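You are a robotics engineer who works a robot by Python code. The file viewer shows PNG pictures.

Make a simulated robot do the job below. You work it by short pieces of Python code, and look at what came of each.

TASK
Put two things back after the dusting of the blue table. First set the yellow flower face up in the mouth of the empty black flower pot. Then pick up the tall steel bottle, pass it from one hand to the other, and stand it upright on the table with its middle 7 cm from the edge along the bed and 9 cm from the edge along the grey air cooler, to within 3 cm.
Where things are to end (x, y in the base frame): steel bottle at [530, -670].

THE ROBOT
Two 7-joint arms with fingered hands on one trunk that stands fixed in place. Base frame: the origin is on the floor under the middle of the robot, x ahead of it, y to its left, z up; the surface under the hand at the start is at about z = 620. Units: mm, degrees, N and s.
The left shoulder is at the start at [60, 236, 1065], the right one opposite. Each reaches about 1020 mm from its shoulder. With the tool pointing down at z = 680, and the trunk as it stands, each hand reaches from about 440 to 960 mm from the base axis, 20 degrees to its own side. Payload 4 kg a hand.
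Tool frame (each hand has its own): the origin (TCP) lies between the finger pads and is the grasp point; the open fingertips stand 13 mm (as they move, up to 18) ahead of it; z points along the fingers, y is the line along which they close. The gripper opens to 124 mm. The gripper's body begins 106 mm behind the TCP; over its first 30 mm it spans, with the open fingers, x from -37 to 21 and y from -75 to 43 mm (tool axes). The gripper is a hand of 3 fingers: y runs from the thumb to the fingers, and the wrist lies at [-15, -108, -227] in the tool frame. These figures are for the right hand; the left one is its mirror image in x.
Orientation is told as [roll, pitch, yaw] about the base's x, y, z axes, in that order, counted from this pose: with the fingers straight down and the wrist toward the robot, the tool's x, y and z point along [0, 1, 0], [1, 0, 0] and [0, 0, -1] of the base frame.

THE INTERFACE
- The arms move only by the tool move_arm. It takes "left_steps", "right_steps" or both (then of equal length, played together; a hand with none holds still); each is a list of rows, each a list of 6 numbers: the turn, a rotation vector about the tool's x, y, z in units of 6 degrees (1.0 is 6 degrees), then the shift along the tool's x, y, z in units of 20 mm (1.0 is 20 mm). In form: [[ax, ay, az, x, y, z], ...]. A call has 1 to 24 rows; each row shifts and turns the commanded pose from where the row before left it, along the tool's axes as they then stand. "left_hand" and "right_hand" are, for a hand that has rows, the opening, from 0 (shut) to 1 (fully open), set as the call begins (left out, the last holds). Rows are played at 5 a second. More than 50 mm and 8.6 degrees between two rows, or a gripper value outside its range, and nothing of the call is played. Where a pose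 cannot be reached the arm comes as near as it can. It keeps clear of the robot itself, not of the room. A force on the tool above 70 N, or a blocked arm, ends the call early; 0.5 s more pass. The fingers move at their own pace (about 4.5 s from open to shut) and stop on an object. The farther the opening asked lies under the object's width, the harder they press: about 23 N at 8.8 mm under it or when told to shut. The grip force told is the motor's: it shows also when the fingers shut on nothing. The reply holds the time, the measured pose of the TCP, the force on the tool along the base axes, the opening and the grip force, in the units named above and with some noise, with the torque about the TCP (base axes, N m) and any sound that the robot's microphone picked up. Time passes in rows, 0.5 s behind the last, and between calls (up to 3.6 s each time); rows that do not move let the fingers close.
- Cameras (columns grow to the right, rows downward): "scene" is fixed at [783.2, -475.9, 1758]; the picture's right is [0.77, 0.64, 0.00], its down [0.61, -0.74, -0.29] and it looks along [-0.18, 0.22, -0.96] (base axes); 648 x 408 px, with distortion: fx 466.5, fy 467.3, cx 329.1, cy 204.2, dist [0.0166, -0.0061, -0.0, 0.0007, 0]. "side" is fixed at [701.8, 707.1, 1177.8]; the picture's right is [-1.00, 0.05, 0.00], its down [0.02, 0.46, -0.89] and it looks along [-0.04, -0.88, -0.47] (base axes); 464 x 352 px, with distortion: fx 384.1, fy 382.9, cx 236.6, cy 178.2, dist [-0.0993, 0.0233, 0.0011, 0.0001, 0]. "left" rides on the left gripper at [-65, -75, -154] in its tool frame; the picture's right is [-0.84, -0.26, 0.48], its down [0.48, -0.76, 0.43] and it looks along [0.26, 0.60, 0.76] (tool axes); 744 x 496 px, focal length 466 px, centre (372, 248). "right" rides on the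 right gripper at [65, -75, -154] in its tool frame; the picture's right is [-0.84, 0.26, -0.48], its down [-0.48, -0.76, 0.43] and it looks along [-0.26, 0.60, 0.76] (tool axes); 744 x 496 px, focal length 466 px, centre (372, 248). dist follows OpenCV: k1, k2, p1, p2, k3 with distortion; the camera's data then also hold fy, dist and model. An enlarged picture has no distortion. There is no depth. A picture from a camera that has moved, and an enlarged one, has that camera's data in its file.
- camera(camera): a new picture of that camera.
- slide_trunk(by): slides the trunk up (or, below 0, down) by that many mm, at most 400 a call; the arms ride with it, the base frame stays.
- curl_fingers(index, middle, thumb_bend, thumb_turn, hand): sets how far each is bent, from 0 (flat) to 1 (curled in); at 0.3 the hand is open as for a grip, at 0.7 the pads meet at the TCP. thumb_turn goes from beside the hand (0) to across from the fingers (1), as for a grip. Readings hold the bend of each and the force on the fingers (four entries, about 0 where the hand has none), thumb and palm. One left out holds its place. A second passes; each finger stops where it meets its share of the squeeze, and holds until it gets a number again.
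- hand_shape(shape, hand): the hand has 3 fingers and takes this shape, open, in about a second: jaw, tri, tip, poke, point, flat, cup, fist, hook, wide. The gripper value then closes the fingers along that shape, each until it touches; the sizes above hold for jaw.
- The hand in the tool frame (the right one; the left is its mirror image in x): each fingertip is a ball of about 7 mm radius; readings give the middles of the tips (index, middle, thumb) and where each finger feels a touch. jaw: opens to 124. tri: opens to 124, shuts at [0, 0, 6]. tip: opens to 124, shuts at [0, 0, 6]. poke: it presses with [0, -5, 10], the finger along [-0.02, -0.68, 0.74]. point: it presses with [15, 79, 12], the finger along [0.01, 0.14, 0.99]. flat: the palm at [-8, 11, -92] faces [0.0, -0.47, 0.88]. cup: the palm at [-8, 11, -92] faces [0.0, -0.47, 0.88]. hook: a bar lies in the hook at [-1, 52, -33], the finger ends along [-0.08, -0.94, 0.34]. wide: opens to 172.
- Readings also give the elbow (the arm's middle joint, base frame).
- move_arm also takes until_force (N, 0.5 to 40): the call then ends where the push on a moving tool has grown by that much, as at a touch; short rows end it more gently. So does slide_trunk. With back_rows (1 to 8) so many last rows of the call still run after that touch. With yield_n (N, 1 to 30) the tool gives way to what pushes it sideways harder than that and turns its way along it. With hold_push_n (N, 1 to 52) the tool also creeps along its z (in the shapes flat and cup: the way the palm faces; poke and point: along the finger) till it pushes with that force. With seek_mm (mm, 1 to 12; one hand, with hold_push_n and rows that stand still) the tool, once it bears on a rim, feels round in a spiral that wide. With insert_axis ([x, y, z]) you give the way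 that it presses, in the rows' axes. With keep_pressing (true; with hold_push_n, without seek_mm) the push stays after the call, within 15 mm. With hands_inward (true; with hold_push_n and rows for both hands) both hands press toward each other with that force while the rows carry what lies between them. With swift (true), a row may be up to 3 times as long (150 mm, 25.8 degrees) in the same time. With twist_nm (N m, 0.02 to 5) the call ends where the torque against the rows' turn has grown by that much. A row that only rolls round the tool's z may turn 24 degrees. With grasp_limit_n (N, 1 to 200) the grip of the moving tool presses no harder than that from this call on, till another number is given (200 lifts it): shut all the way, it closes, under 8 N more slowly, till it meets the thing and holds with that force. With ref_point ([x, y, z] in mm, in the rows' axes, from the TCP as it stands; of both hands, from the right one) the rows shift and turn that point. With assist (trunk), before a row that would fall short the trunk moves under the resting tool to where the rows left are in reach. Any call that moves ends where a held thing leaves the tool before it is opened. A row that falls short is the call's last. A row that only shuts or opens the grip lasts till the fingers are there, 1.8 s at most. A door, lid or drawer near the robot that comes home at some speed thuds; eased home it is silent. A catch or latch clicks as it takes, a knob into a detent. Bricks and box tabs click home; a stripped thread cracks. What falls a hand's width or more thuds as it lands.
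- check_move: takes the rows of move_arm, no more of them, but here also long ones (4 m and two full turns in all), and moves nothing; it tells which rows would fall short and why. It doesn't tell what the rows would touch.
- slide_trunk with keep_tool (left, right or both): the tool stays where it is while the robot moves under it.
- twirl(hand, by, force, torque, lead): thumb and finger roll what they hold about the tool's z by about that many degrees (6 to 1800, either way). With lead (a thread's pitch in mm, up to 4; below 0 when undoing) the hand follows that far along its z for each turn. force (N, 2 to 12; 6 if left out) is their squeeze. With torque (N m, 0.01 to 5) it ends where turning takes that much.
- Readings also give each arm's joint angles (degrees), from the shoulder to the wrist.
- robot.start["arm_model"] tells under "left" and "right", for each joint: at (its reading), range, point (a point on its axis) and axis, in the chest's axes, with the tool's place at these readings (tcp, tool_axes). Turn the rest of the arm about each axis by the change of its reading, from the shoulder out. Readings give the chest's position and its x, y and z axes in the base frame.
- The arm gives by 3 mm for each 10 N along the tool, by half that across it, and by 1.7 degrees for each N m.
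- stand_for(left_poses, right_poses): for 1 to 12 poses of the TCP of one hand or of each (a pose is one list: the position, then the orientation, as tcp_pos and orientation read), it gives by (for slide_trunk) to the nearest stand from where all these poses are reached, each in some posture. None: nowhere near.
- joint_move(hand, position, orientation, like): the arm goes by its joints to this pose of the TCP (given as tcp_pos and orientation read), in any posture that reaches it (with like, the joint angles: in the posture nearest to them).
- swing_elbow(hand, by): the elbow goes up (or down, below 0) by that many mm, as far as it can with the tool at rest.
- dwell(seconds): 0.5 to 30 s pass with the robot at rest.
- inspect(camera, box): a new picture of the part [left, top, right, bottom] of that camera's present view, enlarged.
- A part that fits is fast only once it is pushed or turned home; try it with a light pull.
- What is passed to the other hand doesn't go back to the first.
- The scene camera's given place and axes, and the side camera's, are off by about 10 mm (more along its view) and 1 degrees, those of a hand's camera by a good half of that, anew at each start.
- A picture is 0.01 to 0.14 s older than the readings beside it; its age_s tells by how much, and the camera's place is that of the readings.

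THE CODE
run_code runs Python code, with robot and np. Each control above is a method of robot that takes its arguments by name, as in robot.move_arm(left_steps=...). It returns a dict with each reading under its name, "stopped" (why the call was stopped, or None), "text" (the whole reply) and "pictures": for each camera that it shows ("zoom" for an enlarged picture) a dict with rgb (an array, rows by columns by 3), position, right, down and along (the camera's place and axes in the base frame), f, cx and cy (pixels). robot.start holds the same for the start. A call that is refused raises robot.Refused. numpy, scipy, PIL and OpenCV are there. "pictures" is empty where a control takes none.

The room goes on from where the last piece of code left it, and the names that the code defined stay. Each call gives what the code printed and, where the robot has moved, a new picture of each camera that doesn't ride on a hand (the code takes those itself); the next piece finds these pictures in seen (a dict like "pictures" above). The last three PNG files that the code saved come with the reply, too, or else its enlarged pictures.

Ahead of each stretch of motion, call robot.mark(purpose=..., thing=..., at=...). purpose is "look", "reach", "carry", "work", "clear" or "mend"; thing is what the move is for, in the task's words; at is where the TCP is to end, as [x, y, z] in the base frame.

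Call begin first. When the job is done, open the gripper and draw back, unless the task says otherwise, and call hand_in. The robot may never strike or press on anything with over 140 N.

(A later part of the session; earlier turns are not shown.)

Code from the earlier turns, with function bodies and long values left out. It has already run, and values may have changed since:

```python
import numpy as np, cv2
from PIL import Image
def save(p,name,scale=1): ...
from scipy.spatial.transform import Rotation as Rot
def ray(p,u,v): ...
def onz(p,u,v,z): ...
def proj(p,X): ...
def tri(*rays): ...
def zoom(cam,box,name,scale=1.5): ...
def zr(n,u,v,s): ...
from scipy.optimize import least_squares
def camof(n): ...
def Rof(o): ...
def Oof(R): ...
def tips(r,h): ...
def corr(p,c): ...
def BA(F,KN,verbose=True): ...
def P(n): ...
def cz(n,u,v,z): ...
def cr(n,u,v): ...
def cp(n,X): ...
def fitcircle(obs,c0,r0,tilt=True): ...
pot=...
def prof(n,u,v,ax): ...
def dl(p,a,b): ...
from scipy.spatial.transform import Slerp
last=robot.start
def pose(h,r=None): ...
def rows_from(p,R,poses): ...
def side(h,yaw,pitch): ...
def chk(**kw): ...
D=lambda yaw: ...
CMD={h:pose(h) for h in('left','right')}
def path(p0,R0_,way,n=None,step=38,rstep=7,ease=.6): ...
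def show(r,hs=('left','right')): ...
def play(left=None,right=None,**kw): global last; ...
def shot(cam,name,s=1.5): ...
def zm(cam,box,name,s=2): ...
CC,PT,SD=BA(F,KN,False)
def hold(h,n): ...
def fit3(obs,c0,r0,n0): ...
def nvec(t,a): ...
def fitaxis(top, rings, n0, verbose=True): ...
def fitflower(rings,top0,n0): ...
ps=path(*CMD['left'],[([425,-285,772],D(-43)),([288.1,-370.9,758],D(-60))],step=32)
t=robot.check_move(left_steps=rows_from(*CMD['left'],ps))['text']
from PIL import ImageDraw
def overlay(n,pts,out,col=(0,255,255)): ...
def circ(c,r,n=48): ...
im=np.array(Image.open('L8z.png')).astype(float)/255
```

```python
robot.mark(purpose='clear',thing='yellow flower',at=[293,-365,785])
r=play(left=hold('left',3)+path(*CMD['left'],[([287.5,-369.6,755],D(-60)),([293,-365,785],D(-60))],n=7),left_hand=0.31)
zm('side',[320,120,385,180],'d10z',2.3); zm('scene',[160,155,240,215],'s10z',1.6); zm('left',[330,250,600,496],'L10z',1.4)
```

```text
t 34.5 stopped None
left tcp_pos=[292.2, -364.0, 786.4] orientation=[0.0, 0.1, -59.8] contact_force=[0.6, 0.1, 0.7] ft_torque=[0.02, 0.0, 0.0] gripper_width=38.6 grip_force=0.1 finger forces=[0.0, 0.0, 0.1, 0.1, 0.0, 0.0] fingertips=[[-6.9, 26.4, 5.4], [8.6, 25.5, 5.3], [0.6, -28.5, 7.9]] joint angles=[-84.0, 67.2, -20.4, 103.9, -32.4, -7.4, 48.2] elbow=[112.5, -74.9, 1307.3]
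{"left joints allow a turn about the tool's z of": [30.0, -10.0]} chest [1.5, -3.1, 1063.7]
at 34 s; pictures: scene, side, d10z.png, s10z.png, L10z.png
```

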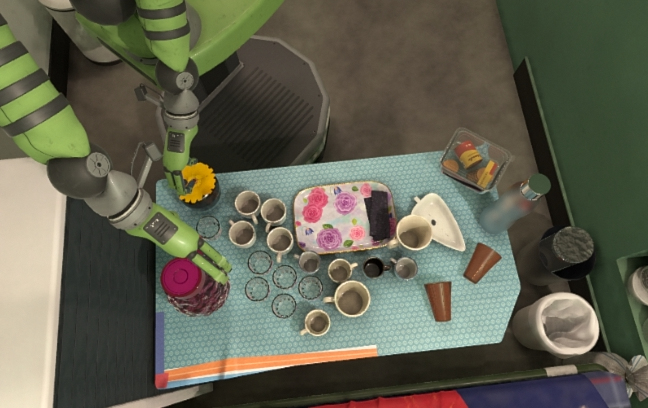

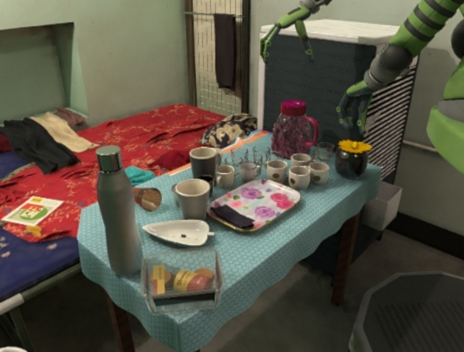

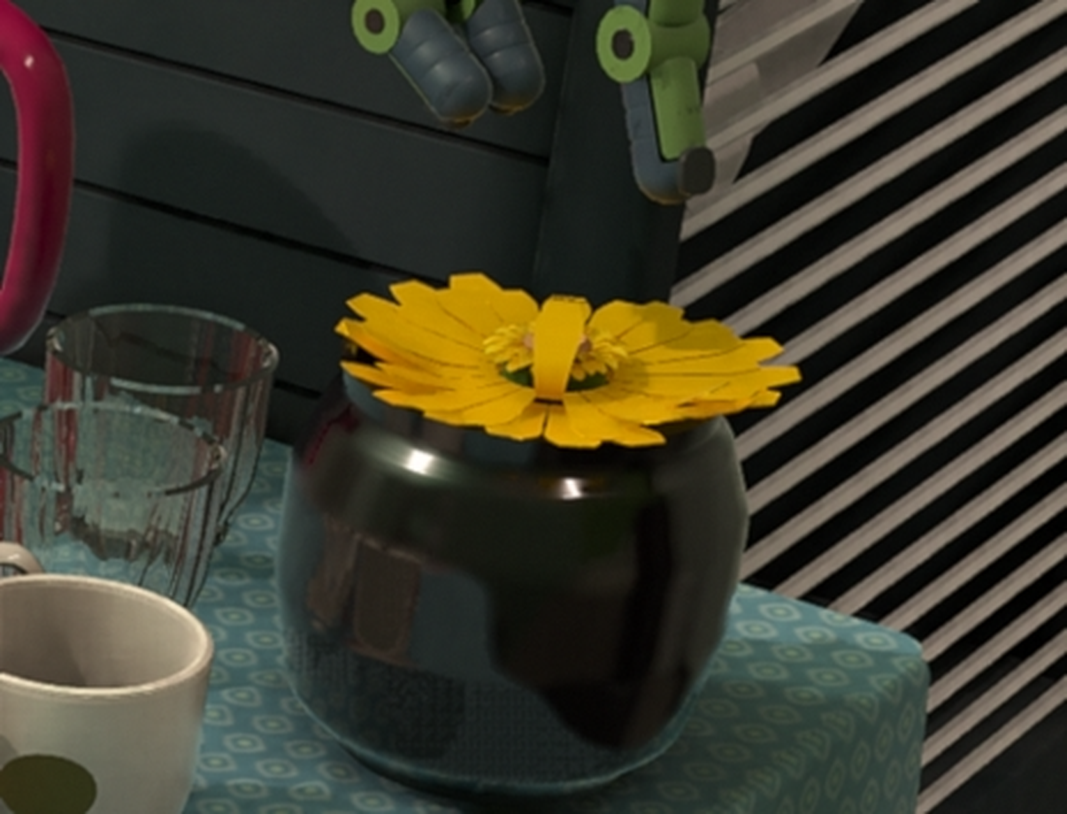

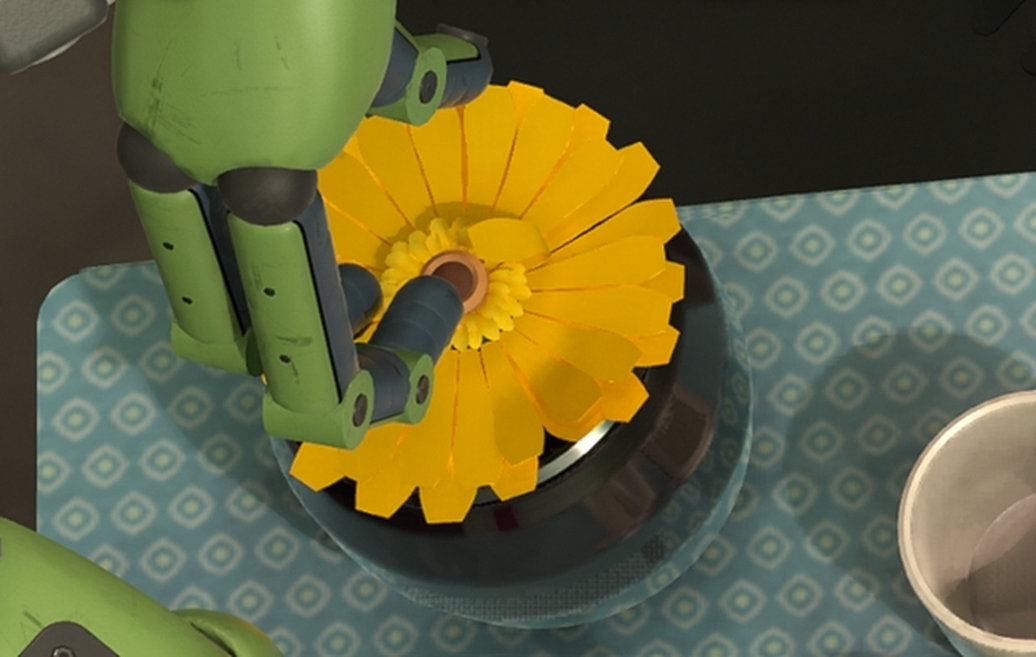

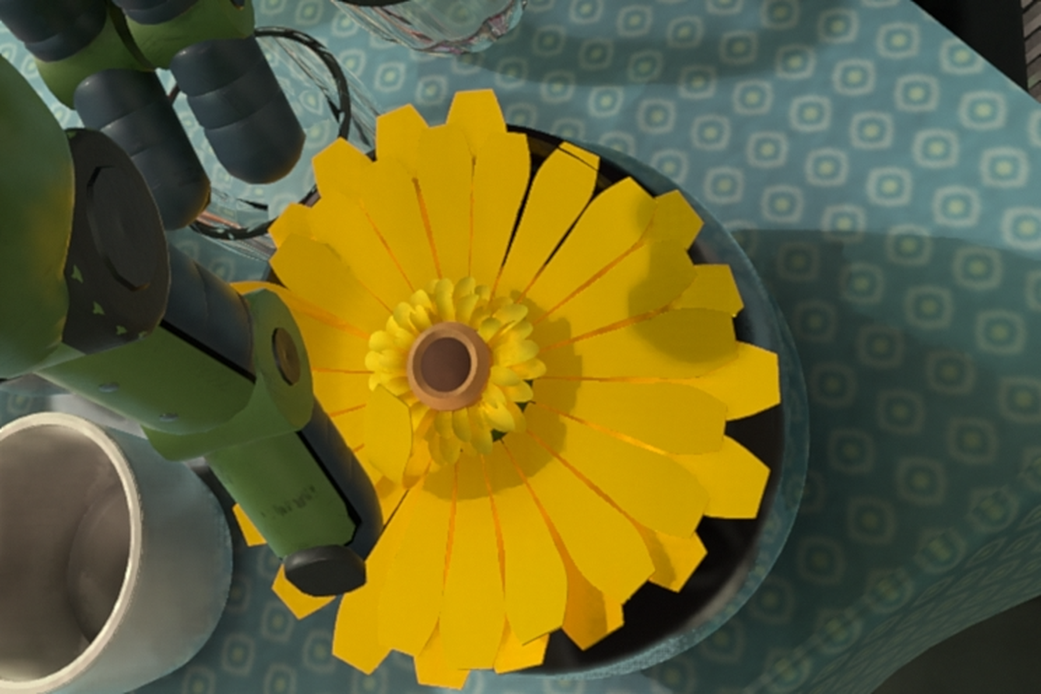

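```python
FT=tri(cr('s10z',454,280),cr('L10z',443,364)); print('flower',FT)
print('wall base',[cz('sb',u,v,0) for u,v in[(565,0),(693,500)]])
print('box corners',tri(cr('sb',505,190),cr('db',520,700)))
zm('side',[120,220,250,330],'dbx',2); zm('scene',[425,110,525,205],'sbx',1.6)
AM=robot.start['arm_model']
def fk(h,q):
    m=AM[h]; T=np.eye(3); t=np.zeros(3); pts=[]
    for i in range(7):
        p=np.array(m['point'][i]); a=np.array(m['axis'][i]); pts.append(T@p+t)
        Q=Rot.from_rotvec(a/np.linalg.norm(a)*np.radians(q[i]-m['at'][i])).as_matrix()
        t=T@(p-Q@p)+t; T=T@Q
    c=np.array(last['chest position'])
    return T@np.array(m['tcp'])+t+c, T@np.array(m['tool_axes']).T, np.array(pts)+c
print(fk('left',last['left_joint angles']))
def ik(h,p,R,q0):
    lo_,hi_=np.array(AM[h]['range']).T
    def res(q):
        a,b,_=fk(h,q); return np.r_[(a-p),Rot.from_matrix(R.T@b).as_rotvec(degrees=True)*3,(q-q0)*.03]
    s=least_squares(res,np.clip(q0,lo_+1,hi_-1),bounds=(lo_,hi_)); return s.x,np.linalg.norm(s.fun[:6])
def track(h,ps,every=4):
    q=np.array(last[h+'_joint angles'])
    for i,(p,R) in enumerate(ps):
        q,e=ik(h,np.array(p),R,q)
        if i%every==0 or i==len(ps)-1:
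            pts=fk(h,q)[2]; print(i,np.round(p),'q',q.round(),'el',pts[3].round(),'wr',pts[5].round(),round(e,1))
    return q
B=PT['cap'][:2]
for yaw,pit in [(-30,10),(-10,10),(10,10)]:
    Rg=side('left',yaw,pit); g=np.array([*B,775])
    ps=path(*CMD['left'],[([430,-230,830],Rof([0,-10,-40])),(g-130*Rg[:,2]+[0,0,15],Rg),(g,Rg)],step=48,rstep=8.4,ease=.2)
    print(yaw,pit,len(ps),np.degrees(Rot.from_matrix(CMD['left'][1].T@Rg).magnitude())); track('left',ps,6)
```

```text
flower (array([ 287.4, -369.7,  727. ]), [0.8866982755198833, 0.8866982755200147])
wall base [array([810.2, 802.5,   0. ]), array([1161.5,  446.5,    0. ])]
box corners (array([840.1, 182.3, 688.5]), [4.518686311970261, 4.518686311970065])
(array([ 292.3, -365.8,  786.7]), array([[ 0.9,  0.5,  0. ],
       [ 0.5, -0.9, -0. ],
       [ 0. ,  0. , -1. ]]), array([[  60. ,  174.6,  902.2],
       [  59.8,  233.8, 1063.8],
       [  71.1,  147. , 1144.9],
       [ 112.8,  -79.2, 1306.4],
       [ 161.8, -161.3, 1225.7],
       [ 250.6, -264.7, 1013.1],
       [ 271.9, -301.2,  957.3]]))
-30 10 25 134.957975763778
0 [ 316. -342.  795.] q [-85.  66. -25. 108. -30. -11.  48.] el [ 108.  -74. 1314.] wr [ 266. -239. 1018.] 0.0
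6 [ 460. -200.  830.] q [-84.  66. -44. 124. -15. -33.  49.] el [ 124.  -65. 1321.] wr [ 346.  -83. 1021.] 0.0
12 [603. -21. 826.] q [-54.  70. -44. 130.  -2. -72.  64.] el [ 307.   -5. 1268.] wr [412. 107. 928.] 0.0
18 [748.  94. 817.] q [-31.  73. -33. 111.  16. -73.  84.] el [ 406.   94. 1207.] wr [504. 145. 850.] 0.0
24 [906.  37. 775.] q [-23.  88. -26.  70.  33. -52.  74.] el [ 433.   95. 1096.] wr [657.  57. 799.] 0.0
-10 10 27 149.62215124012698
0 [ 317. -341.  794.] q [-85.  66. -25. 108. -30. -11.  48.] el [ 108.  -74. 1314.] wr [ 266. -238. 1018.] 0.0
6 [ 455. -206.  830.] q [-86.  66. -45. 124. -14. -32.  49.] el [ 111.  -71. 1317.] wr [ 338.  -92. 1021.] 0.0
12 [574. -63. 827.] q [-69.  76. -45. 131.  16. -65.  63.] el [ 224.  -78. 1253.] wr [369.  40. 930.] 0.0
18 [692.  41. 820.] q [-51.  80. -36. 116.  45. -68.  78.] el [ 329.  -27. 1202.] wr [443.  45. 854.] 0.0
24 [841.  52. 797.] q [-36.  87. -30.  79.  67. -59.  66.] el [ 393.   23. 1130.] wr [600. -15. 822.] 0.0
26 [906.  37. 775.] q [-29.  94. -29.  58.  71. -55.  53.] el [ 412.   46. 1064.] wr [665. -30. 799.] 0.0
10 10 29 164.7114598874111
0 [ 317. -341.  794.] q [-85.  66. -25. 108. -30. -11.  48.] el [ 108.  -74. 1314.] wr [ 266. -237. 1018.] 0.0
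6 [ 453. -211.  830.] q [-88.  67. -45. 123. -13. -31.  49.] el [ 102.  -75. 1314.] wr [ 334. -100. 1022.] 0.0
12 [ 561. -113.  828.] q [-83.  82. -47. 127.  29. -52.  60.] el [ 135. -125. 1223.] wr [346. -30. 930.] 0.0
18 [661. -36. 822.] q [-71.  90. -41. 109.  77. -54.  61.] el [ 212. -122. 1162.] wr [413. -70. 851.] 0.0
24 [782.  15. 812.] q [-49.  93. -35.  71. 107. -66.  48.] el [ 336.  -51. 1110.] wr [ 578. -130.  837.] 0.0
28 [906.  37. 775.] q [-24. 113. -36.  13. 108. -71.  19.] el [392.  56. 931.] wr [ 701. -107.  800.] 1.1
at 34 s; pictures: dbx.png, sbx.png
```

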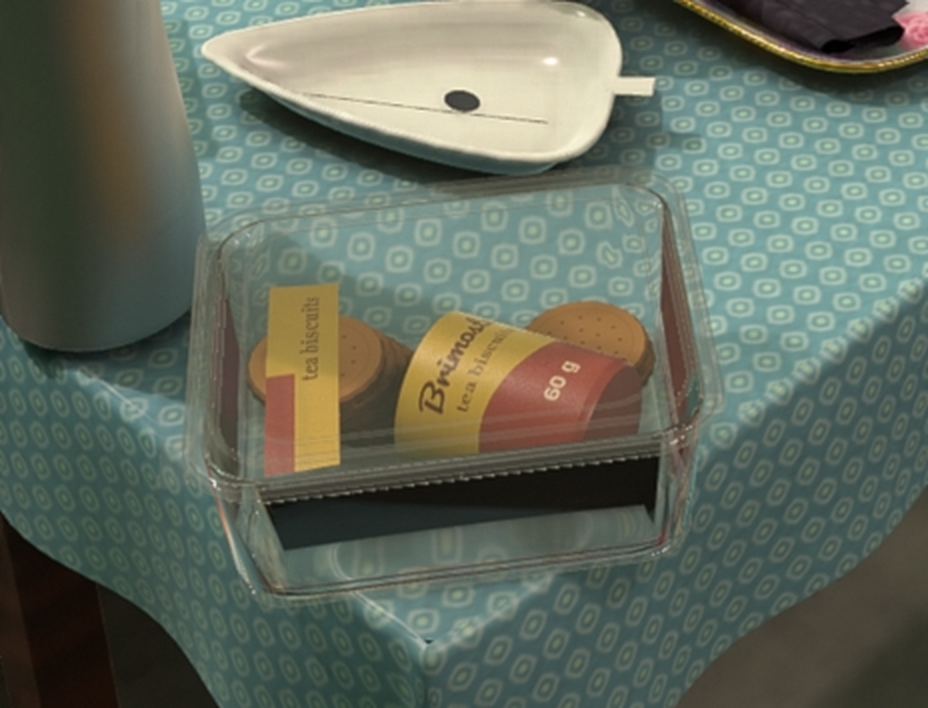

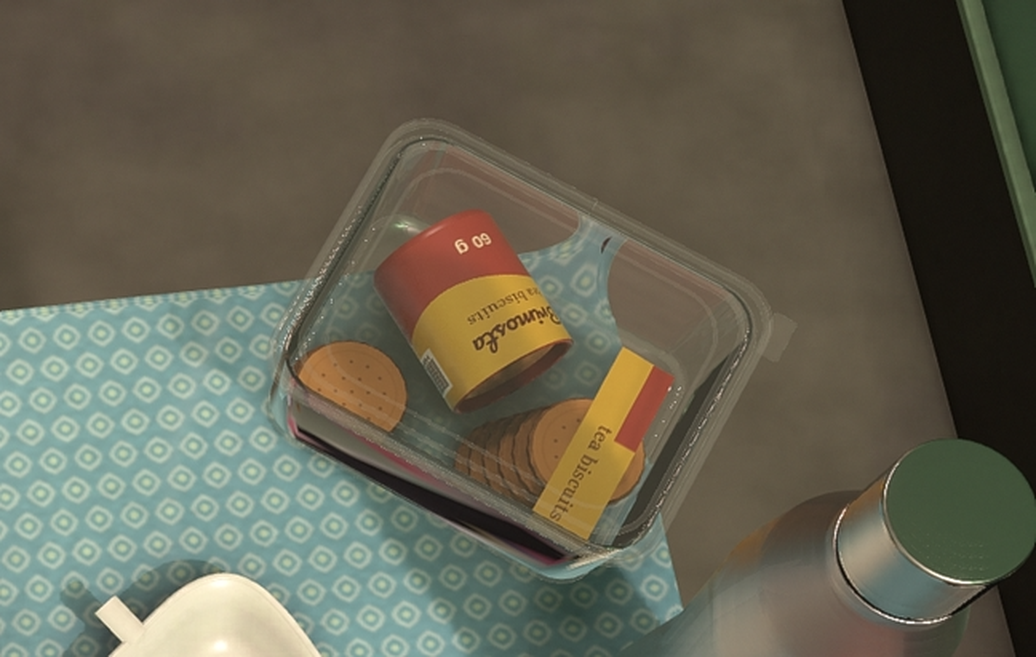

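```python
def skel(h,p,R,op=124):
    s=1 if h=='right' else -1; k=op/2+7
    ch=[([(8*s,k,5),(8*s,k+15,-12),(10*s,k*.6+43,-48),(12*s,41,-105)],9),([(-9*s,k,5),(-9*s,k+15,-12),(-13*s,k*.6+43,-48),(-15*s,41,-105)],9),
        ([(0,-k,4),(0,-k+10,-20),(0,-k*.65,-63)],10),([(0,-k*.65,-63),(0,-24,-115)],20),([(0,30,-112),(-10*s,-50,-155)],30),([(-15*s,-60,-165),(-15*s,-108,-227)],52),([(65*s,-75,-154),(70*s,-85,-170)],30)]
    out=[]
    for c,rad in ch:
        c=np.array(c,float)
        for a,b in zip(c[:-1],c[1:]):
            for t in np.linspace(0,1,5): out.append([*(p+R@(a+(b-a)*t)),rad])
    return np.array(out)
OBS={'bottle':(*B,36,896),'box':(770,115,100,692),'mugB':(769,-142,62,715),'mugG':(750,-350,62,715),'pot':(290,-374,55,745),'jug':(448,-545,70,804),'cups':(480,-340,130,678),'gl':(620,-420,150,682)}
def dcyl(S,o):
    dr=np.linalg.norm(S[:,:2]-o[:2],axis=1)-o[2]; dz=S[:,2]-o[3]
    return (np.where((dr<0)&(dz<0),np.maximum(dr,dz),np.hypot(np.maximum(dr,0),np.maximum(dz,0)))-S[:,3]).min()
def dcool(S):
    a=(S[:,:2]-[219.8,-503.6])@np.array([.7071,.7071]); b=-(S[:,:2]-[219.8,-503.6])@np.array([.7071,-.7071]); z=S[:,2]-1025
    return (np.linalg.norm(np.maximum(np.c_[a,b,z],0),axis=1)-S[:,3]).min()
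def clear(h,ps,op=124):
    S=np.vstack([skel(h,np.array(p),R,op) for p,R in ps])
    return {**{k:round(dcyl(S,np.array(o))) for k,o in OBS.items()},'cooler':round(dcool(S))}
RgL=side('left',-45,8); gL=np.array([*B,780])-RgL@np.array([0,5,-10])
pre=gL-95*RgL[:,2]
sl=Slerp([0,1],Rot.from_matrix([CMD['left'][1],RgL]))
psA=path(*CMD['left'],[([540,-100,835],sl(.5).as_matrix()),([745,95,815],sl(.9).as_matrix()),(pre,RgL)],n=24,step=48,rstep=8.4,ease=.5)
rw=np.array(rows_from(*CMD['left'],psA)); print(np.linalg.norm(rw[:,3:],axis=1).max()*20,np.linalg.norm(rw[:,:3],axis=1).max()*6)
print(clear('left',psA),clear('left',path(pre,RgL,[(gL,RgL)],n=10)))
print(robot.check_move(left_steps=rw.tolist())['text'])
H=np.array([700,-200.]); RhL=side('left',-80,8); hL=np.array([*H,905])-RhL@np.array([0,5,-10])
def capR(yaw,th=20): return Rof([0,-th,yaw])
print(capR(0))
print(chk(left=[psA[i] for i in(3,7,11,15,19,23)]+[(gL,RgL),(gL+[0,0,120],RgL),(hL,RhL)]))
print(chk(right=[([690,-205,1070],capR(5)),([700,-200,1003],capR(5)),([640,-500,1010],capR(-30)),([528,-665,960],capR(-55)),([528,-665,878],capR(-55))]))
print(clear('right',[([528,-665,878],capR(-55))],80))
```

```text
51.55035376277457 8.206883602403428
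{'bottle': 56, 'box': 56, 'mugB': 135, 'mugG': 234, 'pot': 32, 'jug': 77, 'cups': 100, 'gl': 141, 'cooler': 129} {'bottle': 16, 'box': 43, 'mugB': 99, 'mugG': 279, 'pot': 513, 'jug': 571, 'cups': 327, 'gl': 318, 'cooler': 711}
every row is in reach
left fingertips at the last pose, as now bent (base frame): [[866.0, 107.0, 800.0], [864.0, 109.0, 783.0], [829.0, 68.0, 791.0]]
[[ 0.   0.9  0.3]
 [ 1.   0.   0. ]
 [ 0.   0.3 -0.9]]
every row is in reach
left fingertips at the last pose, as now bent (base frame): [[725.0, -214.0, 909.0], [725.0, -212.0, 893.0], [672.0, -225.0, 901.0]]
every row is in reach
right fingertips at the last pose, as now bent (base frame): [[572.0, -714.0, 900.0], [558.0, -724.0, 900.0], [491.0, -612.0, 855.0]]
{'bottle': 623, 'box': 631, 'mugB': 460, 'mugG': 332, 'pot': 285, 'jug': 53, 'cups': 232, 'gl': 188, 'cooler': 57}
at 34 s; pictures: scene, side
```

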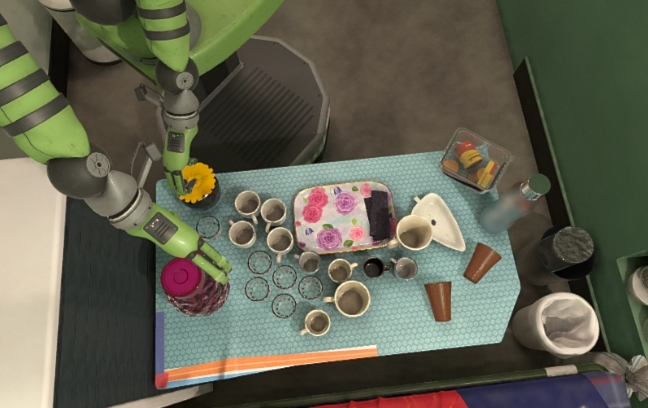

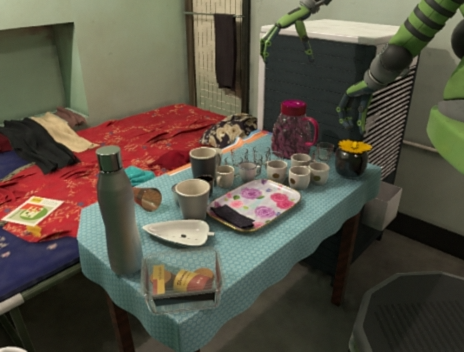

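```python
psA=path(*CMD['left'],[([540,-100,835],sl(.47).as_matrix()),([745,95,815],sl(.88).as_matrix()),(pre,RgL)],n=24,step=48,rstep=8.4,ease=.38)
def lim(h,ps):
    rw=np.array(rows_from(*CMD[h],ps)); return round(np.linalg.norm(rw[:,3:],axis=1).max()*20,1),round(np.linalg.norm(rw[:,:3],axis=1).max()*6,1),len(ps)
print(lim('left',psA),clear('left',psA))
robot.mark(purpose='reach',thing='steel bottle',at=[float(v) for v in gL])
r=play(left=psA,left_hand=1.0,grasp_limit_n=200)
shot('left','L11',1.5); zm('side',[70,90,290,300],'d11',2); zm('scene',[410,90,580,250],'s11',1.6)
```

```text
(np.float64(46.9), np.float64(7.6), 24) {'bottle': 56, 'box': 56, 'mugB': 135, 'mugG': 232, 'pot': 34, 'jug': 78, 'cups': 101, 'gl': 140, 'cooler': 134}
t 39.7 stopped None
left tcp_pos=[843.2, 94.5, 792.3] orientation=[-82.1, -0.3, 44.9] contact_force=[-0.3, 0.4, -0.6] ft_torque=[-0.03, -0.01, -0.02] gripper_width=118.1 grip_force=0.0 finger forces=[0.0, 0.0, 0.1, 0.0, 0.0, 0.1] fingertips=[[-8.0, 69.7, 5.0], [9.9, 69.1, 4.6], [0.3, -68.3, 2.6]] joint angles=[-13.9, 76.2, -23.7, 88.8, -0.8, -65.1, 88.5] elbow=[448.3, 179.1, 1147.8]
{"left joints allow a turn about the tool's z of": [330.0, -210.0]} chest [1.8, -0.6, 1063.8]
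at 41 s; pictures: scene, side, L11.png, d11.png, s11.png
```

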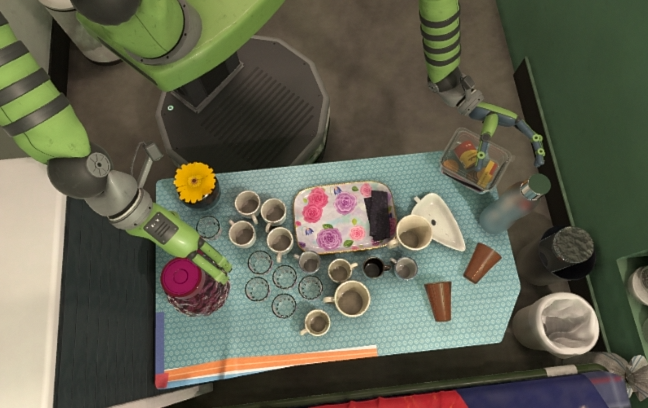

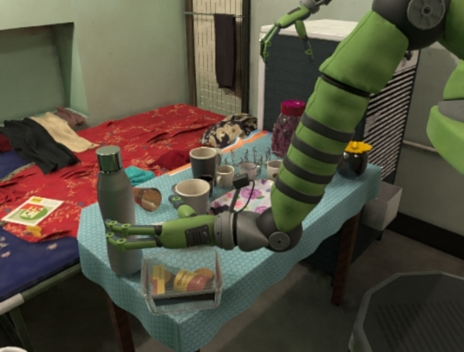

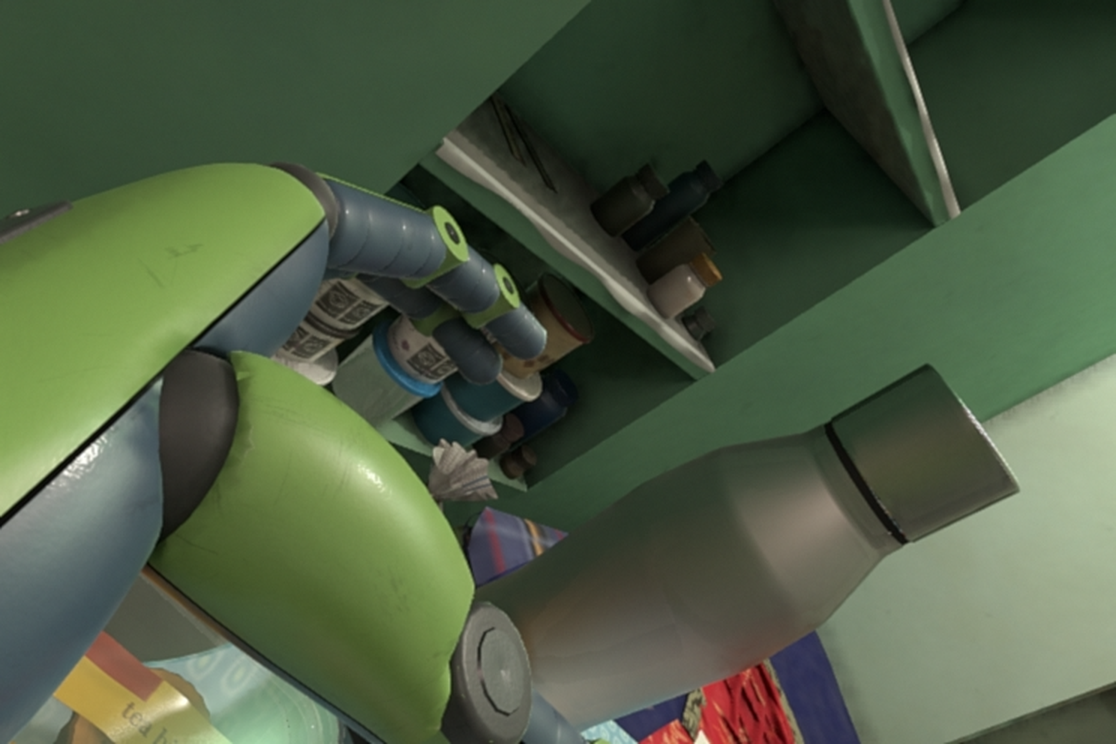

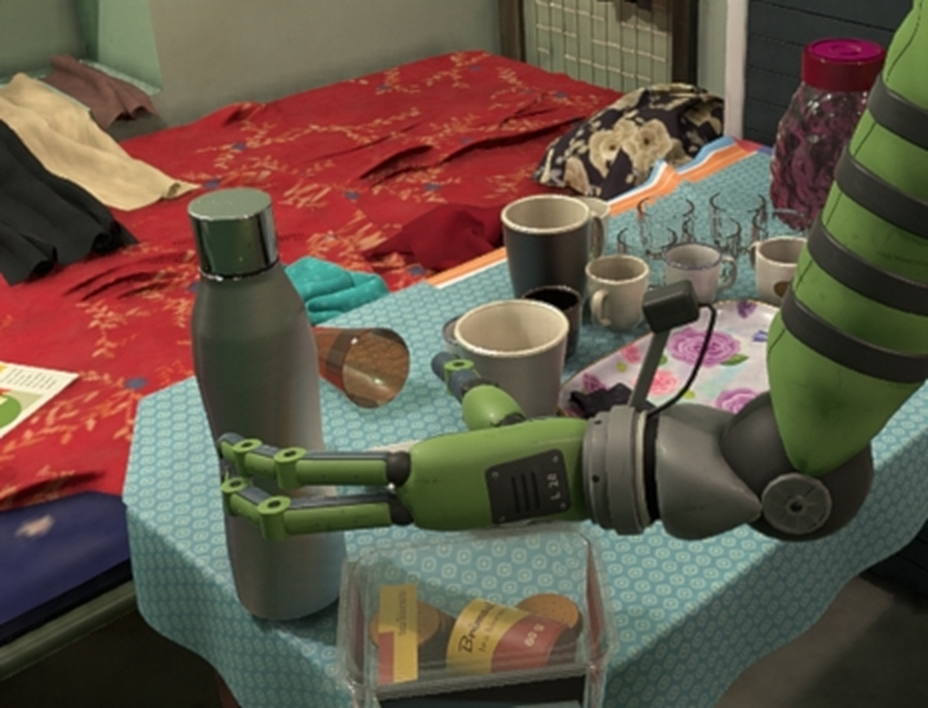

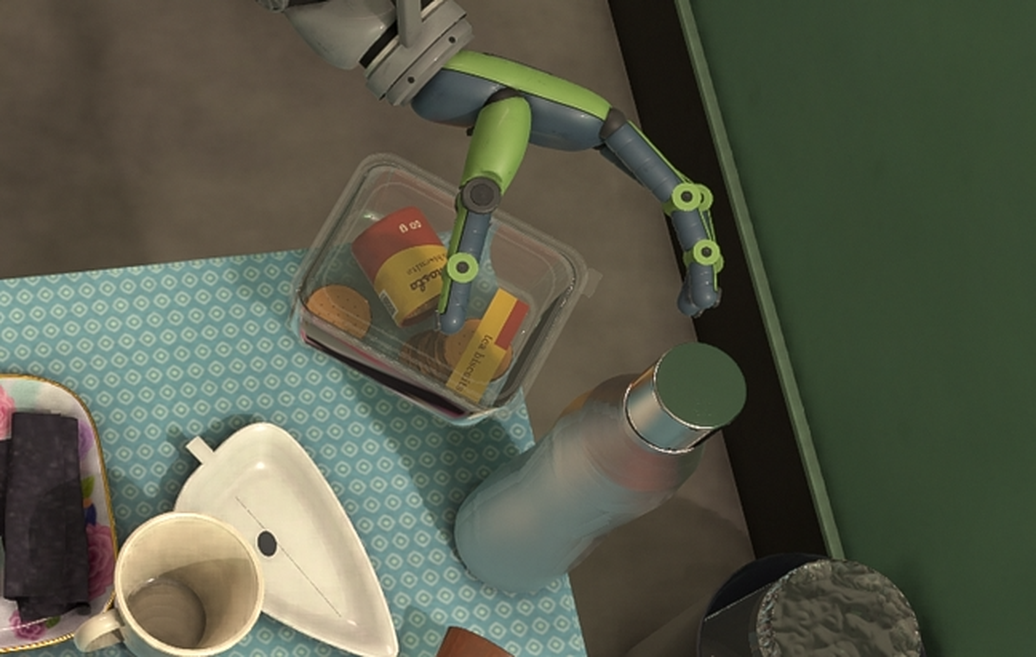

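```python
print([prof('L11',u,v,B) for u,v in [(929,363),(828,420),(715,450),(640,484),(560,538),(480,587)]])
print([prof('L11',u,v,B) for u,v in [(1019,489),(905,543),(820,627),(760,662),(690,690),(590,727)]])
print(cp('s11',tips(last,'left')))
p,R=pose('left')
for nm,(u,v),xx in [('thumb tip',(451,319),0),('IP',(462,267),-9),('MCP',(481,194),-12),('tip',(706,296),-8),('DIP',(706,251),-17),('PIP',(686,196),-19),('MCP',(611,122),-14)]:
    o,d=cr('s11',u,v); o=R.T@(o-p); d=R.T@d; print(nm,o+d*(xx-o[0])/d[0])
```

```text
[(275, 22.0), (241, 22.1), (204, 32.1), (175, 35.2), (136, 33.2), (93, 32.7)]
[(275, 21.3), (240, 21.1), (205, 32.4), (182, 34.4), (155, 33.4), (113, 31.0)]
[[707.3 296.7]
 [691.4 304.4]
 [451.6 322.3]]
thumb tip [  0.  -68.4   0.8]
IP [ -9.  -61.  -25.4]
MCP [-12.  -45.1 -64.2]
tip [-8.  69.1  4.5]
DIP [-17.   69.1 -18.3]
PIP [-19.   62.9 -49.4]
MCP [-14.   32.  -96.7]
at 41 s; pictures: none, as the robot has not moved
```

```python
r=play(left=path(*CMD['left'],[(gL,RgL)],n=8),left_hand=0.88)
if not r['stopped']:
    r=play(left=hold('left',6),left_hand=0.42)
shot('left','L12',1.3); zm('side',[70,110,240,290],'d12',2); zm('scene',[440,120,580,250],'s12',1.6)
```

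```text
t 44.7 stopped None
left tcp_pos=[911.0, 27.5, 779.8] orientation=[-82.0, -0.4, 44.9] contact_force=[-0.5, 0.6, -0.1] ft_torque=[-0.02, -0.01, -0.02] gripper_width=107.1 grip_force=0.0 finger forces=[0.1, 0.0, 0.0, 0.0, 0.0, 0.0] fingertips=[[-8.3, 62.0, 5.7], [8.7, 61.5, 5.0], [0.0, -62.3, 3.9]] joint angles=[-15.1, 85.0, -21.4, 68.6, 5.4, -52.7, 83.9] elbow=[453.0, 148.3, 1094.5]
{"left joints allow a turn about the tool's z of": [80.0, -140.0]} chest [1.8, -0.8, 1063.6]
t 46.8 stopped None
left tcp_pos=[910.9, 27.7, 779.7] orientation=[-82.0, -0.1, 45.1] contact_force=[-0.3, -0.1, -0.3] ft_torque=[-0.02, 0.05, 0.0] gripper_width=79.1 grip_force=23.4 finger forces=[15.6, 8.5, 0.0, 0.1, 24.3, 0.1] fingertips=[[-8.0, 40.9, 5.2], [9.0, 41.2, 5.0], [1.8, -46.0, 7.0]] joint angles=[-15.1, 84.9, -21.4, 68.7, 5.5, -52.7, 83.9] elbow=[448.9, 151.3, 1094.9]
{'left_mean force': [-0.14, -0.04, 0.1], 'left_touch': [[-8.7, 36.2, 3.8], [8.6, 35.6, 4.3], [-3.2, -26.9, -20.6]], 'right_mean force': [-0.13, 0.18, -0.02], "left joints allow a turn about the tool's z of": [80.0, -140.0]} chest [1.9, -0.8, 1063.6]
at 47 s; pictures: scene, side, L12.png, d12.png, s12.png
```

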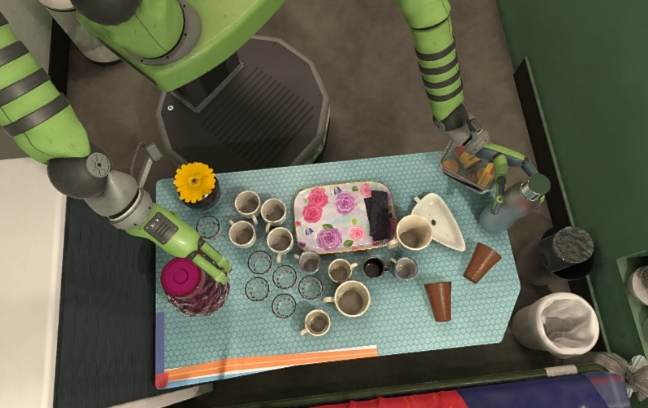

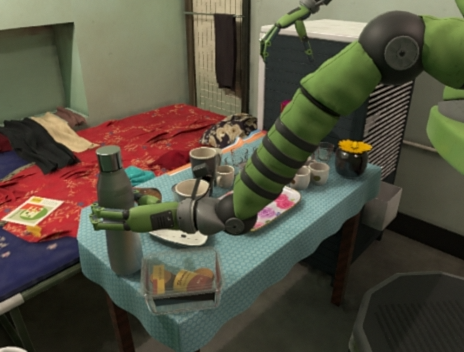

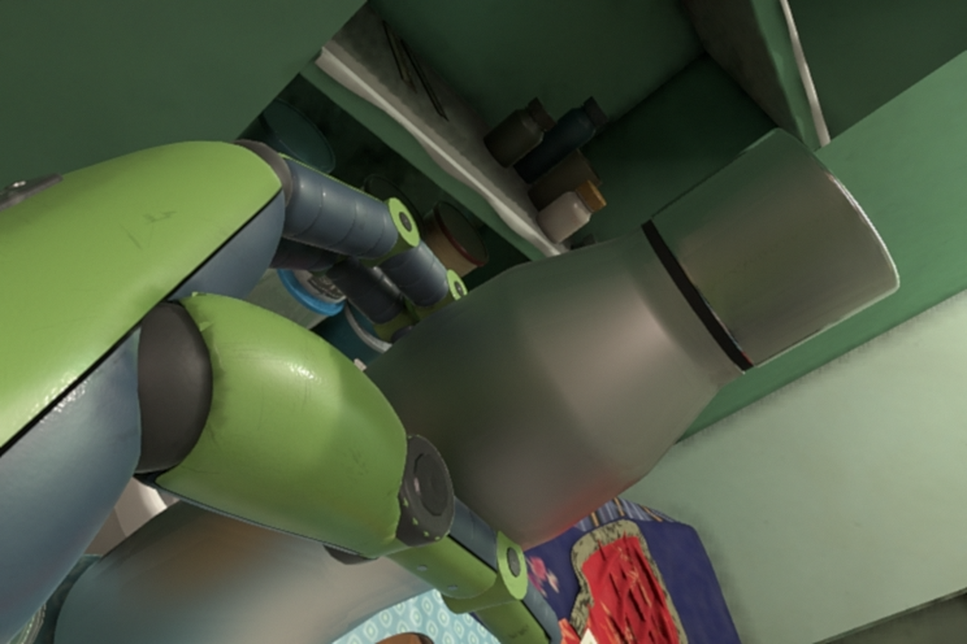

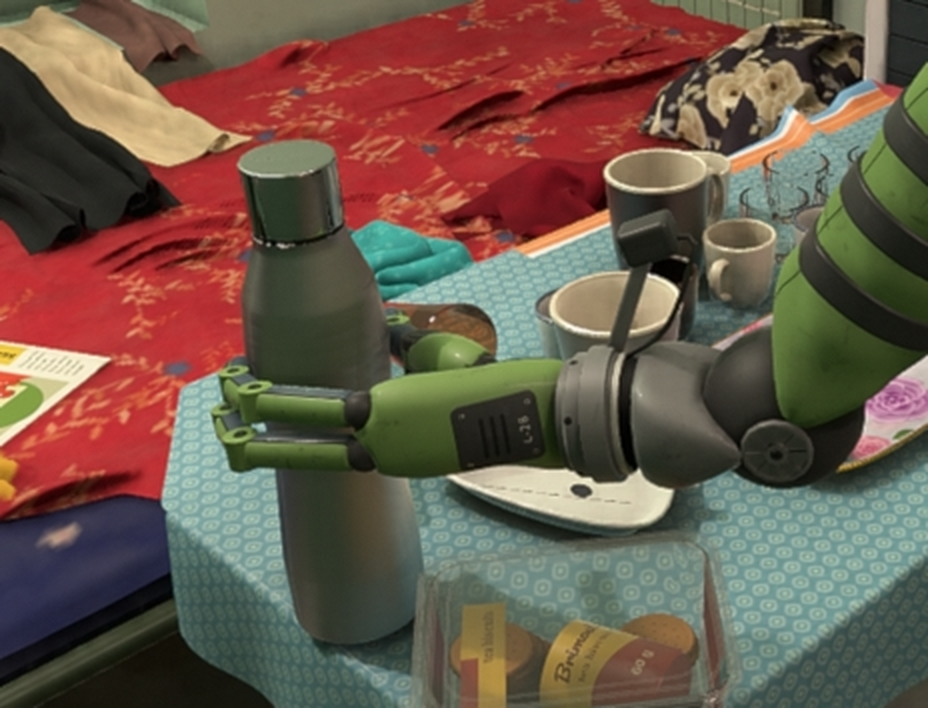

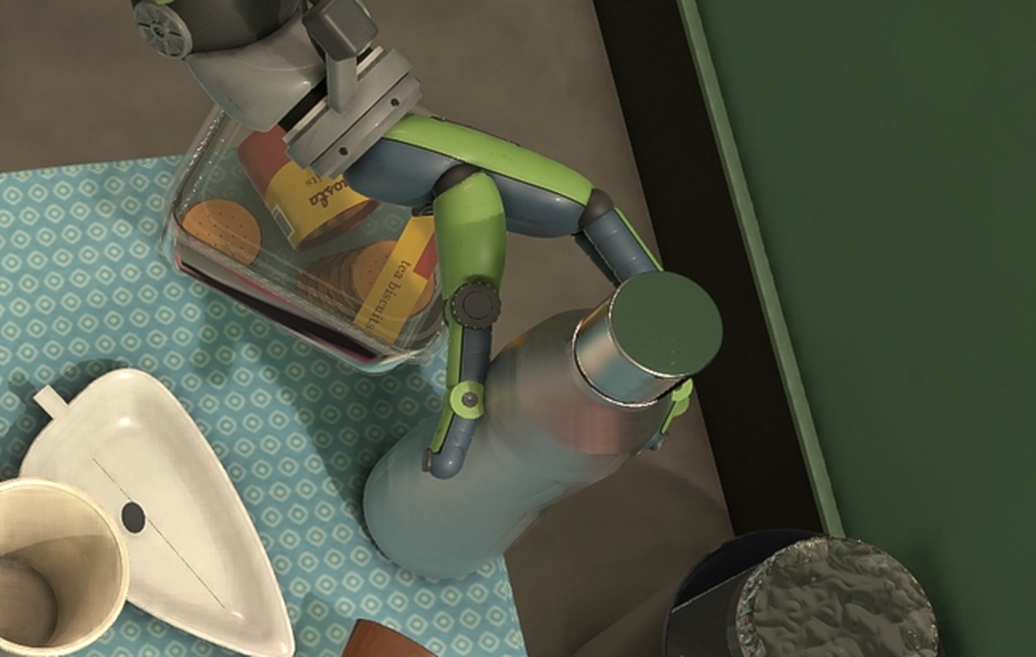

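```python
robot.mark(purpose='carry',thing='steel bottle',at=[float(v) for v in hL])
r=play(left=path(*CMD['left'],[(gL+[0,0,60],RgL),(gL+[-8,-12,122],side('left',-47,8))],n=11,step=20,ease=.85))
shot('left','L13',1.3); zm('side',[50,40,260,280],'d13',2)
```

```text
t 49.4 stopped None
left tcp_pos=[902.4, 16.4, 900.9] orientation=[-81.8, -0.1, 43.0] contact_force=[-0.2, 0.3, -1.9] ft_torque=[0.02, -0.02, -0.02] gripper_width=78.7 grip_force=23.9 finger forces=[14.9, 7.5, 0.0, 0.1, 22.4, 0.0] fingertips=[[-7.8, 40.1, 5.0], [9.1, 39.9, 4.5], [1.0, -47.4, 6.6]] joint angles=[-21.0, 70.4, -22.6, 80.5, 3.0, -48.7, 84.9] elbow=[424.3, 154.2, 1201.9]
{'left_touch': [[-8.0, 35.7, 4.7], [9.0, 34.7, 2.7], [-1.6, -27.7, -17.8]], "left joints allow a turn about the tool's z of": [140.0, -170.0]} chest [2.2, -1.2, 1064.6]
at 49 s; pictures: scene, side, L13.png, d13.png
```

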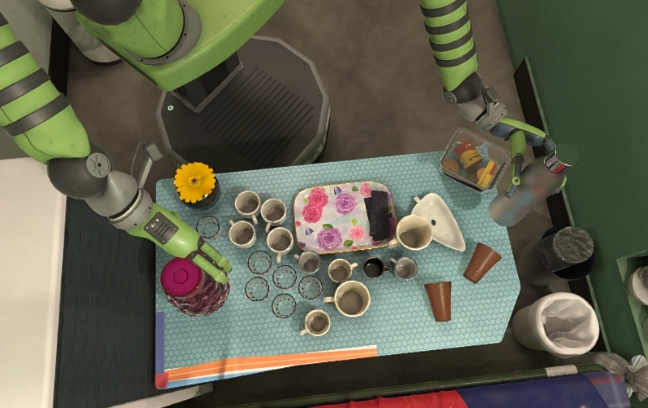

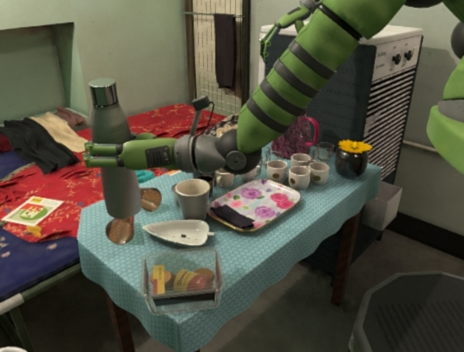

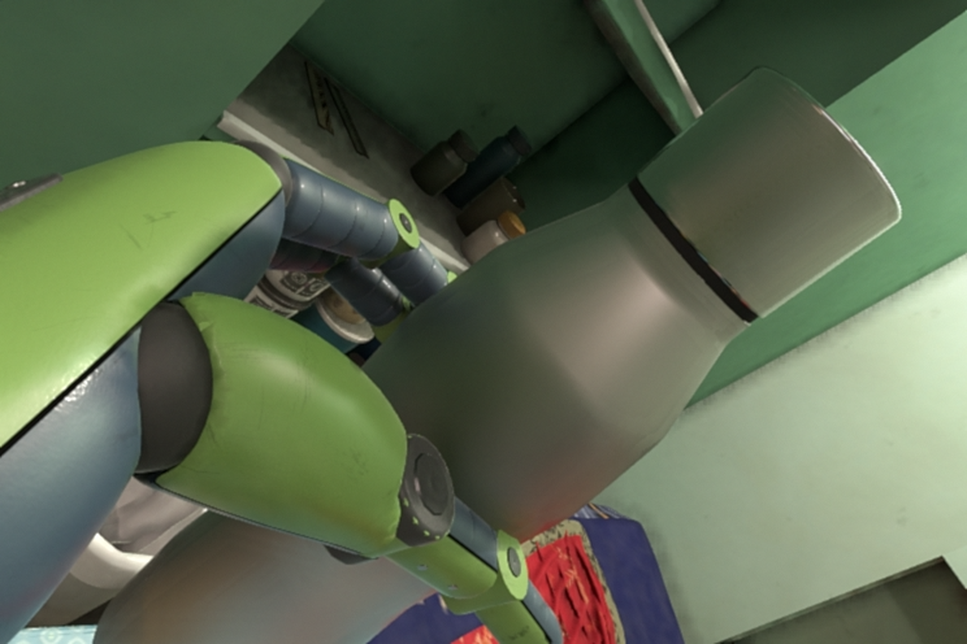

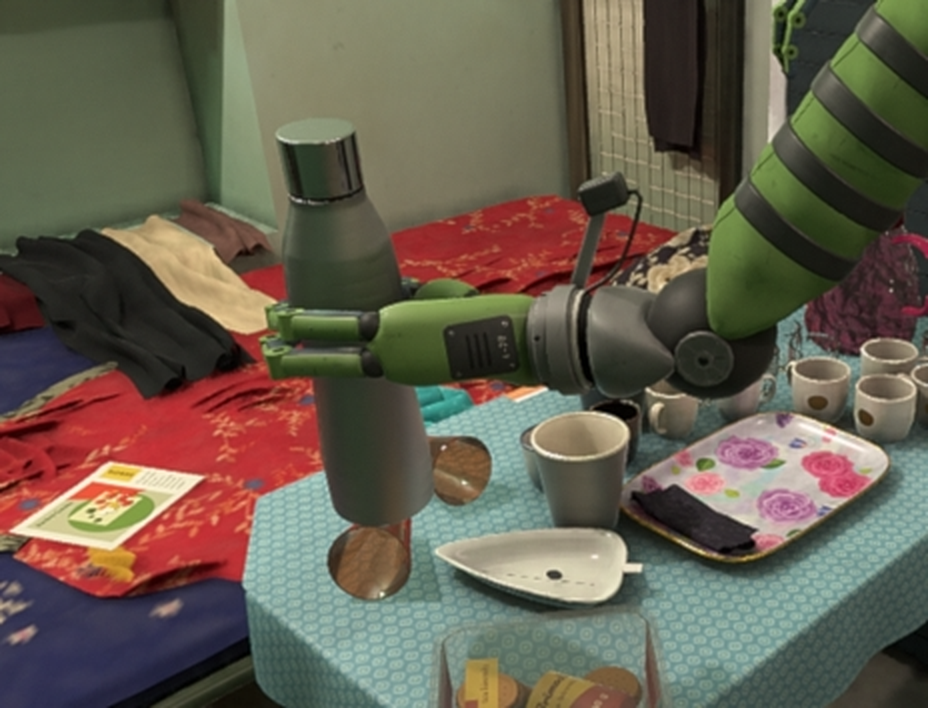

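```python
zm('scene',[460,110,610,245],'s13',1.6)
PH=np.array([(0,33),(9,35.5),(31,35.5),(45,35.5),(67,34.2),(79,33.2),(101,32),(111,31.8),(134,32.6),(155,33.8),(175,35),(191,34.4),(204,32.3),(217,28.6),(232,23),(240,21.7),(276,21.7)])
def fitbottle(sil,tops,top0,n0=(0,0,1),corner={}):
    def res(x):
        n=np.array([x[3],x[4],1.]); n/=np.linalg.norm(n); out=[]
        def hr(nm,u,v):
            o,d=cr(nm,u,v); A=np.array([d,-n]).T; t=np.linalg.lstsq(A,x[:3]-o,rcond=None)[0]
            return 275.5+t[1],np.linalg.norm(o+t[0]*d-x[:3]-t[1]*n)
        for nm,pts in sil.items():
            for u,v in pts:
                h,rr=hr(nm,u,v); out.append(rr-np.interp(h,*PH.T))
        for nm,pts in corner.items():
            for u,v,hh in pts:
                h,rr=hr(nm,u,v); out+=[rr-21.7,(h-hh)*.6]
        for nm,(u,v) in tops.items():
            o,d=cr(nm,u,v); out+=list(np.cross(x[:3]-o,d))
        return out
    s=least_squares(res,[*top0,n0[0]/n0[2],n0[1]/n0[2]],x_scale=[1,1,1,.01,.01])
    n=np.array([s.x[3],s.x[4],1.]); n/=np.linalg.norm(n)
    print('top',s.x[:3],'tilt',np.degrees(np.arccos(n[2])),'az',np.degrees(np.arctan2(n[1],n[0])),'bottom',s.x[:3]-275.5*n,'rms',np.std(s.fun))
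    return s.x[:3],n
bt,bn=fitbottle({'L13':[(690,125),(610,197),(500,245),(420,305),(725,345),(665,435),(600,492),(150,548),(370,621)],'d13':[(281,255),(316,400),(324,470),(396,255),(420,410),(432,470)]},{'d13':(316,130)},[900,35,1015],corner={'L13':[(630,181,240),(755,321,240)]})
p,R=pose('left'); print(R.T@(bt-p),R.T@bn*100,cp('s13',bt))
```

```text
top [ 897.3   40.3 1023. ] tilt 4.850957142225729 az 92.03671848466124 bottom [898.1  17.  748.5] rms 0.6825799440261172
[-117.9   12.8  -38.2] [-97.7   5.7 -20.5] [675.9 214.3]
at 49 s; pictures: s13.png
```

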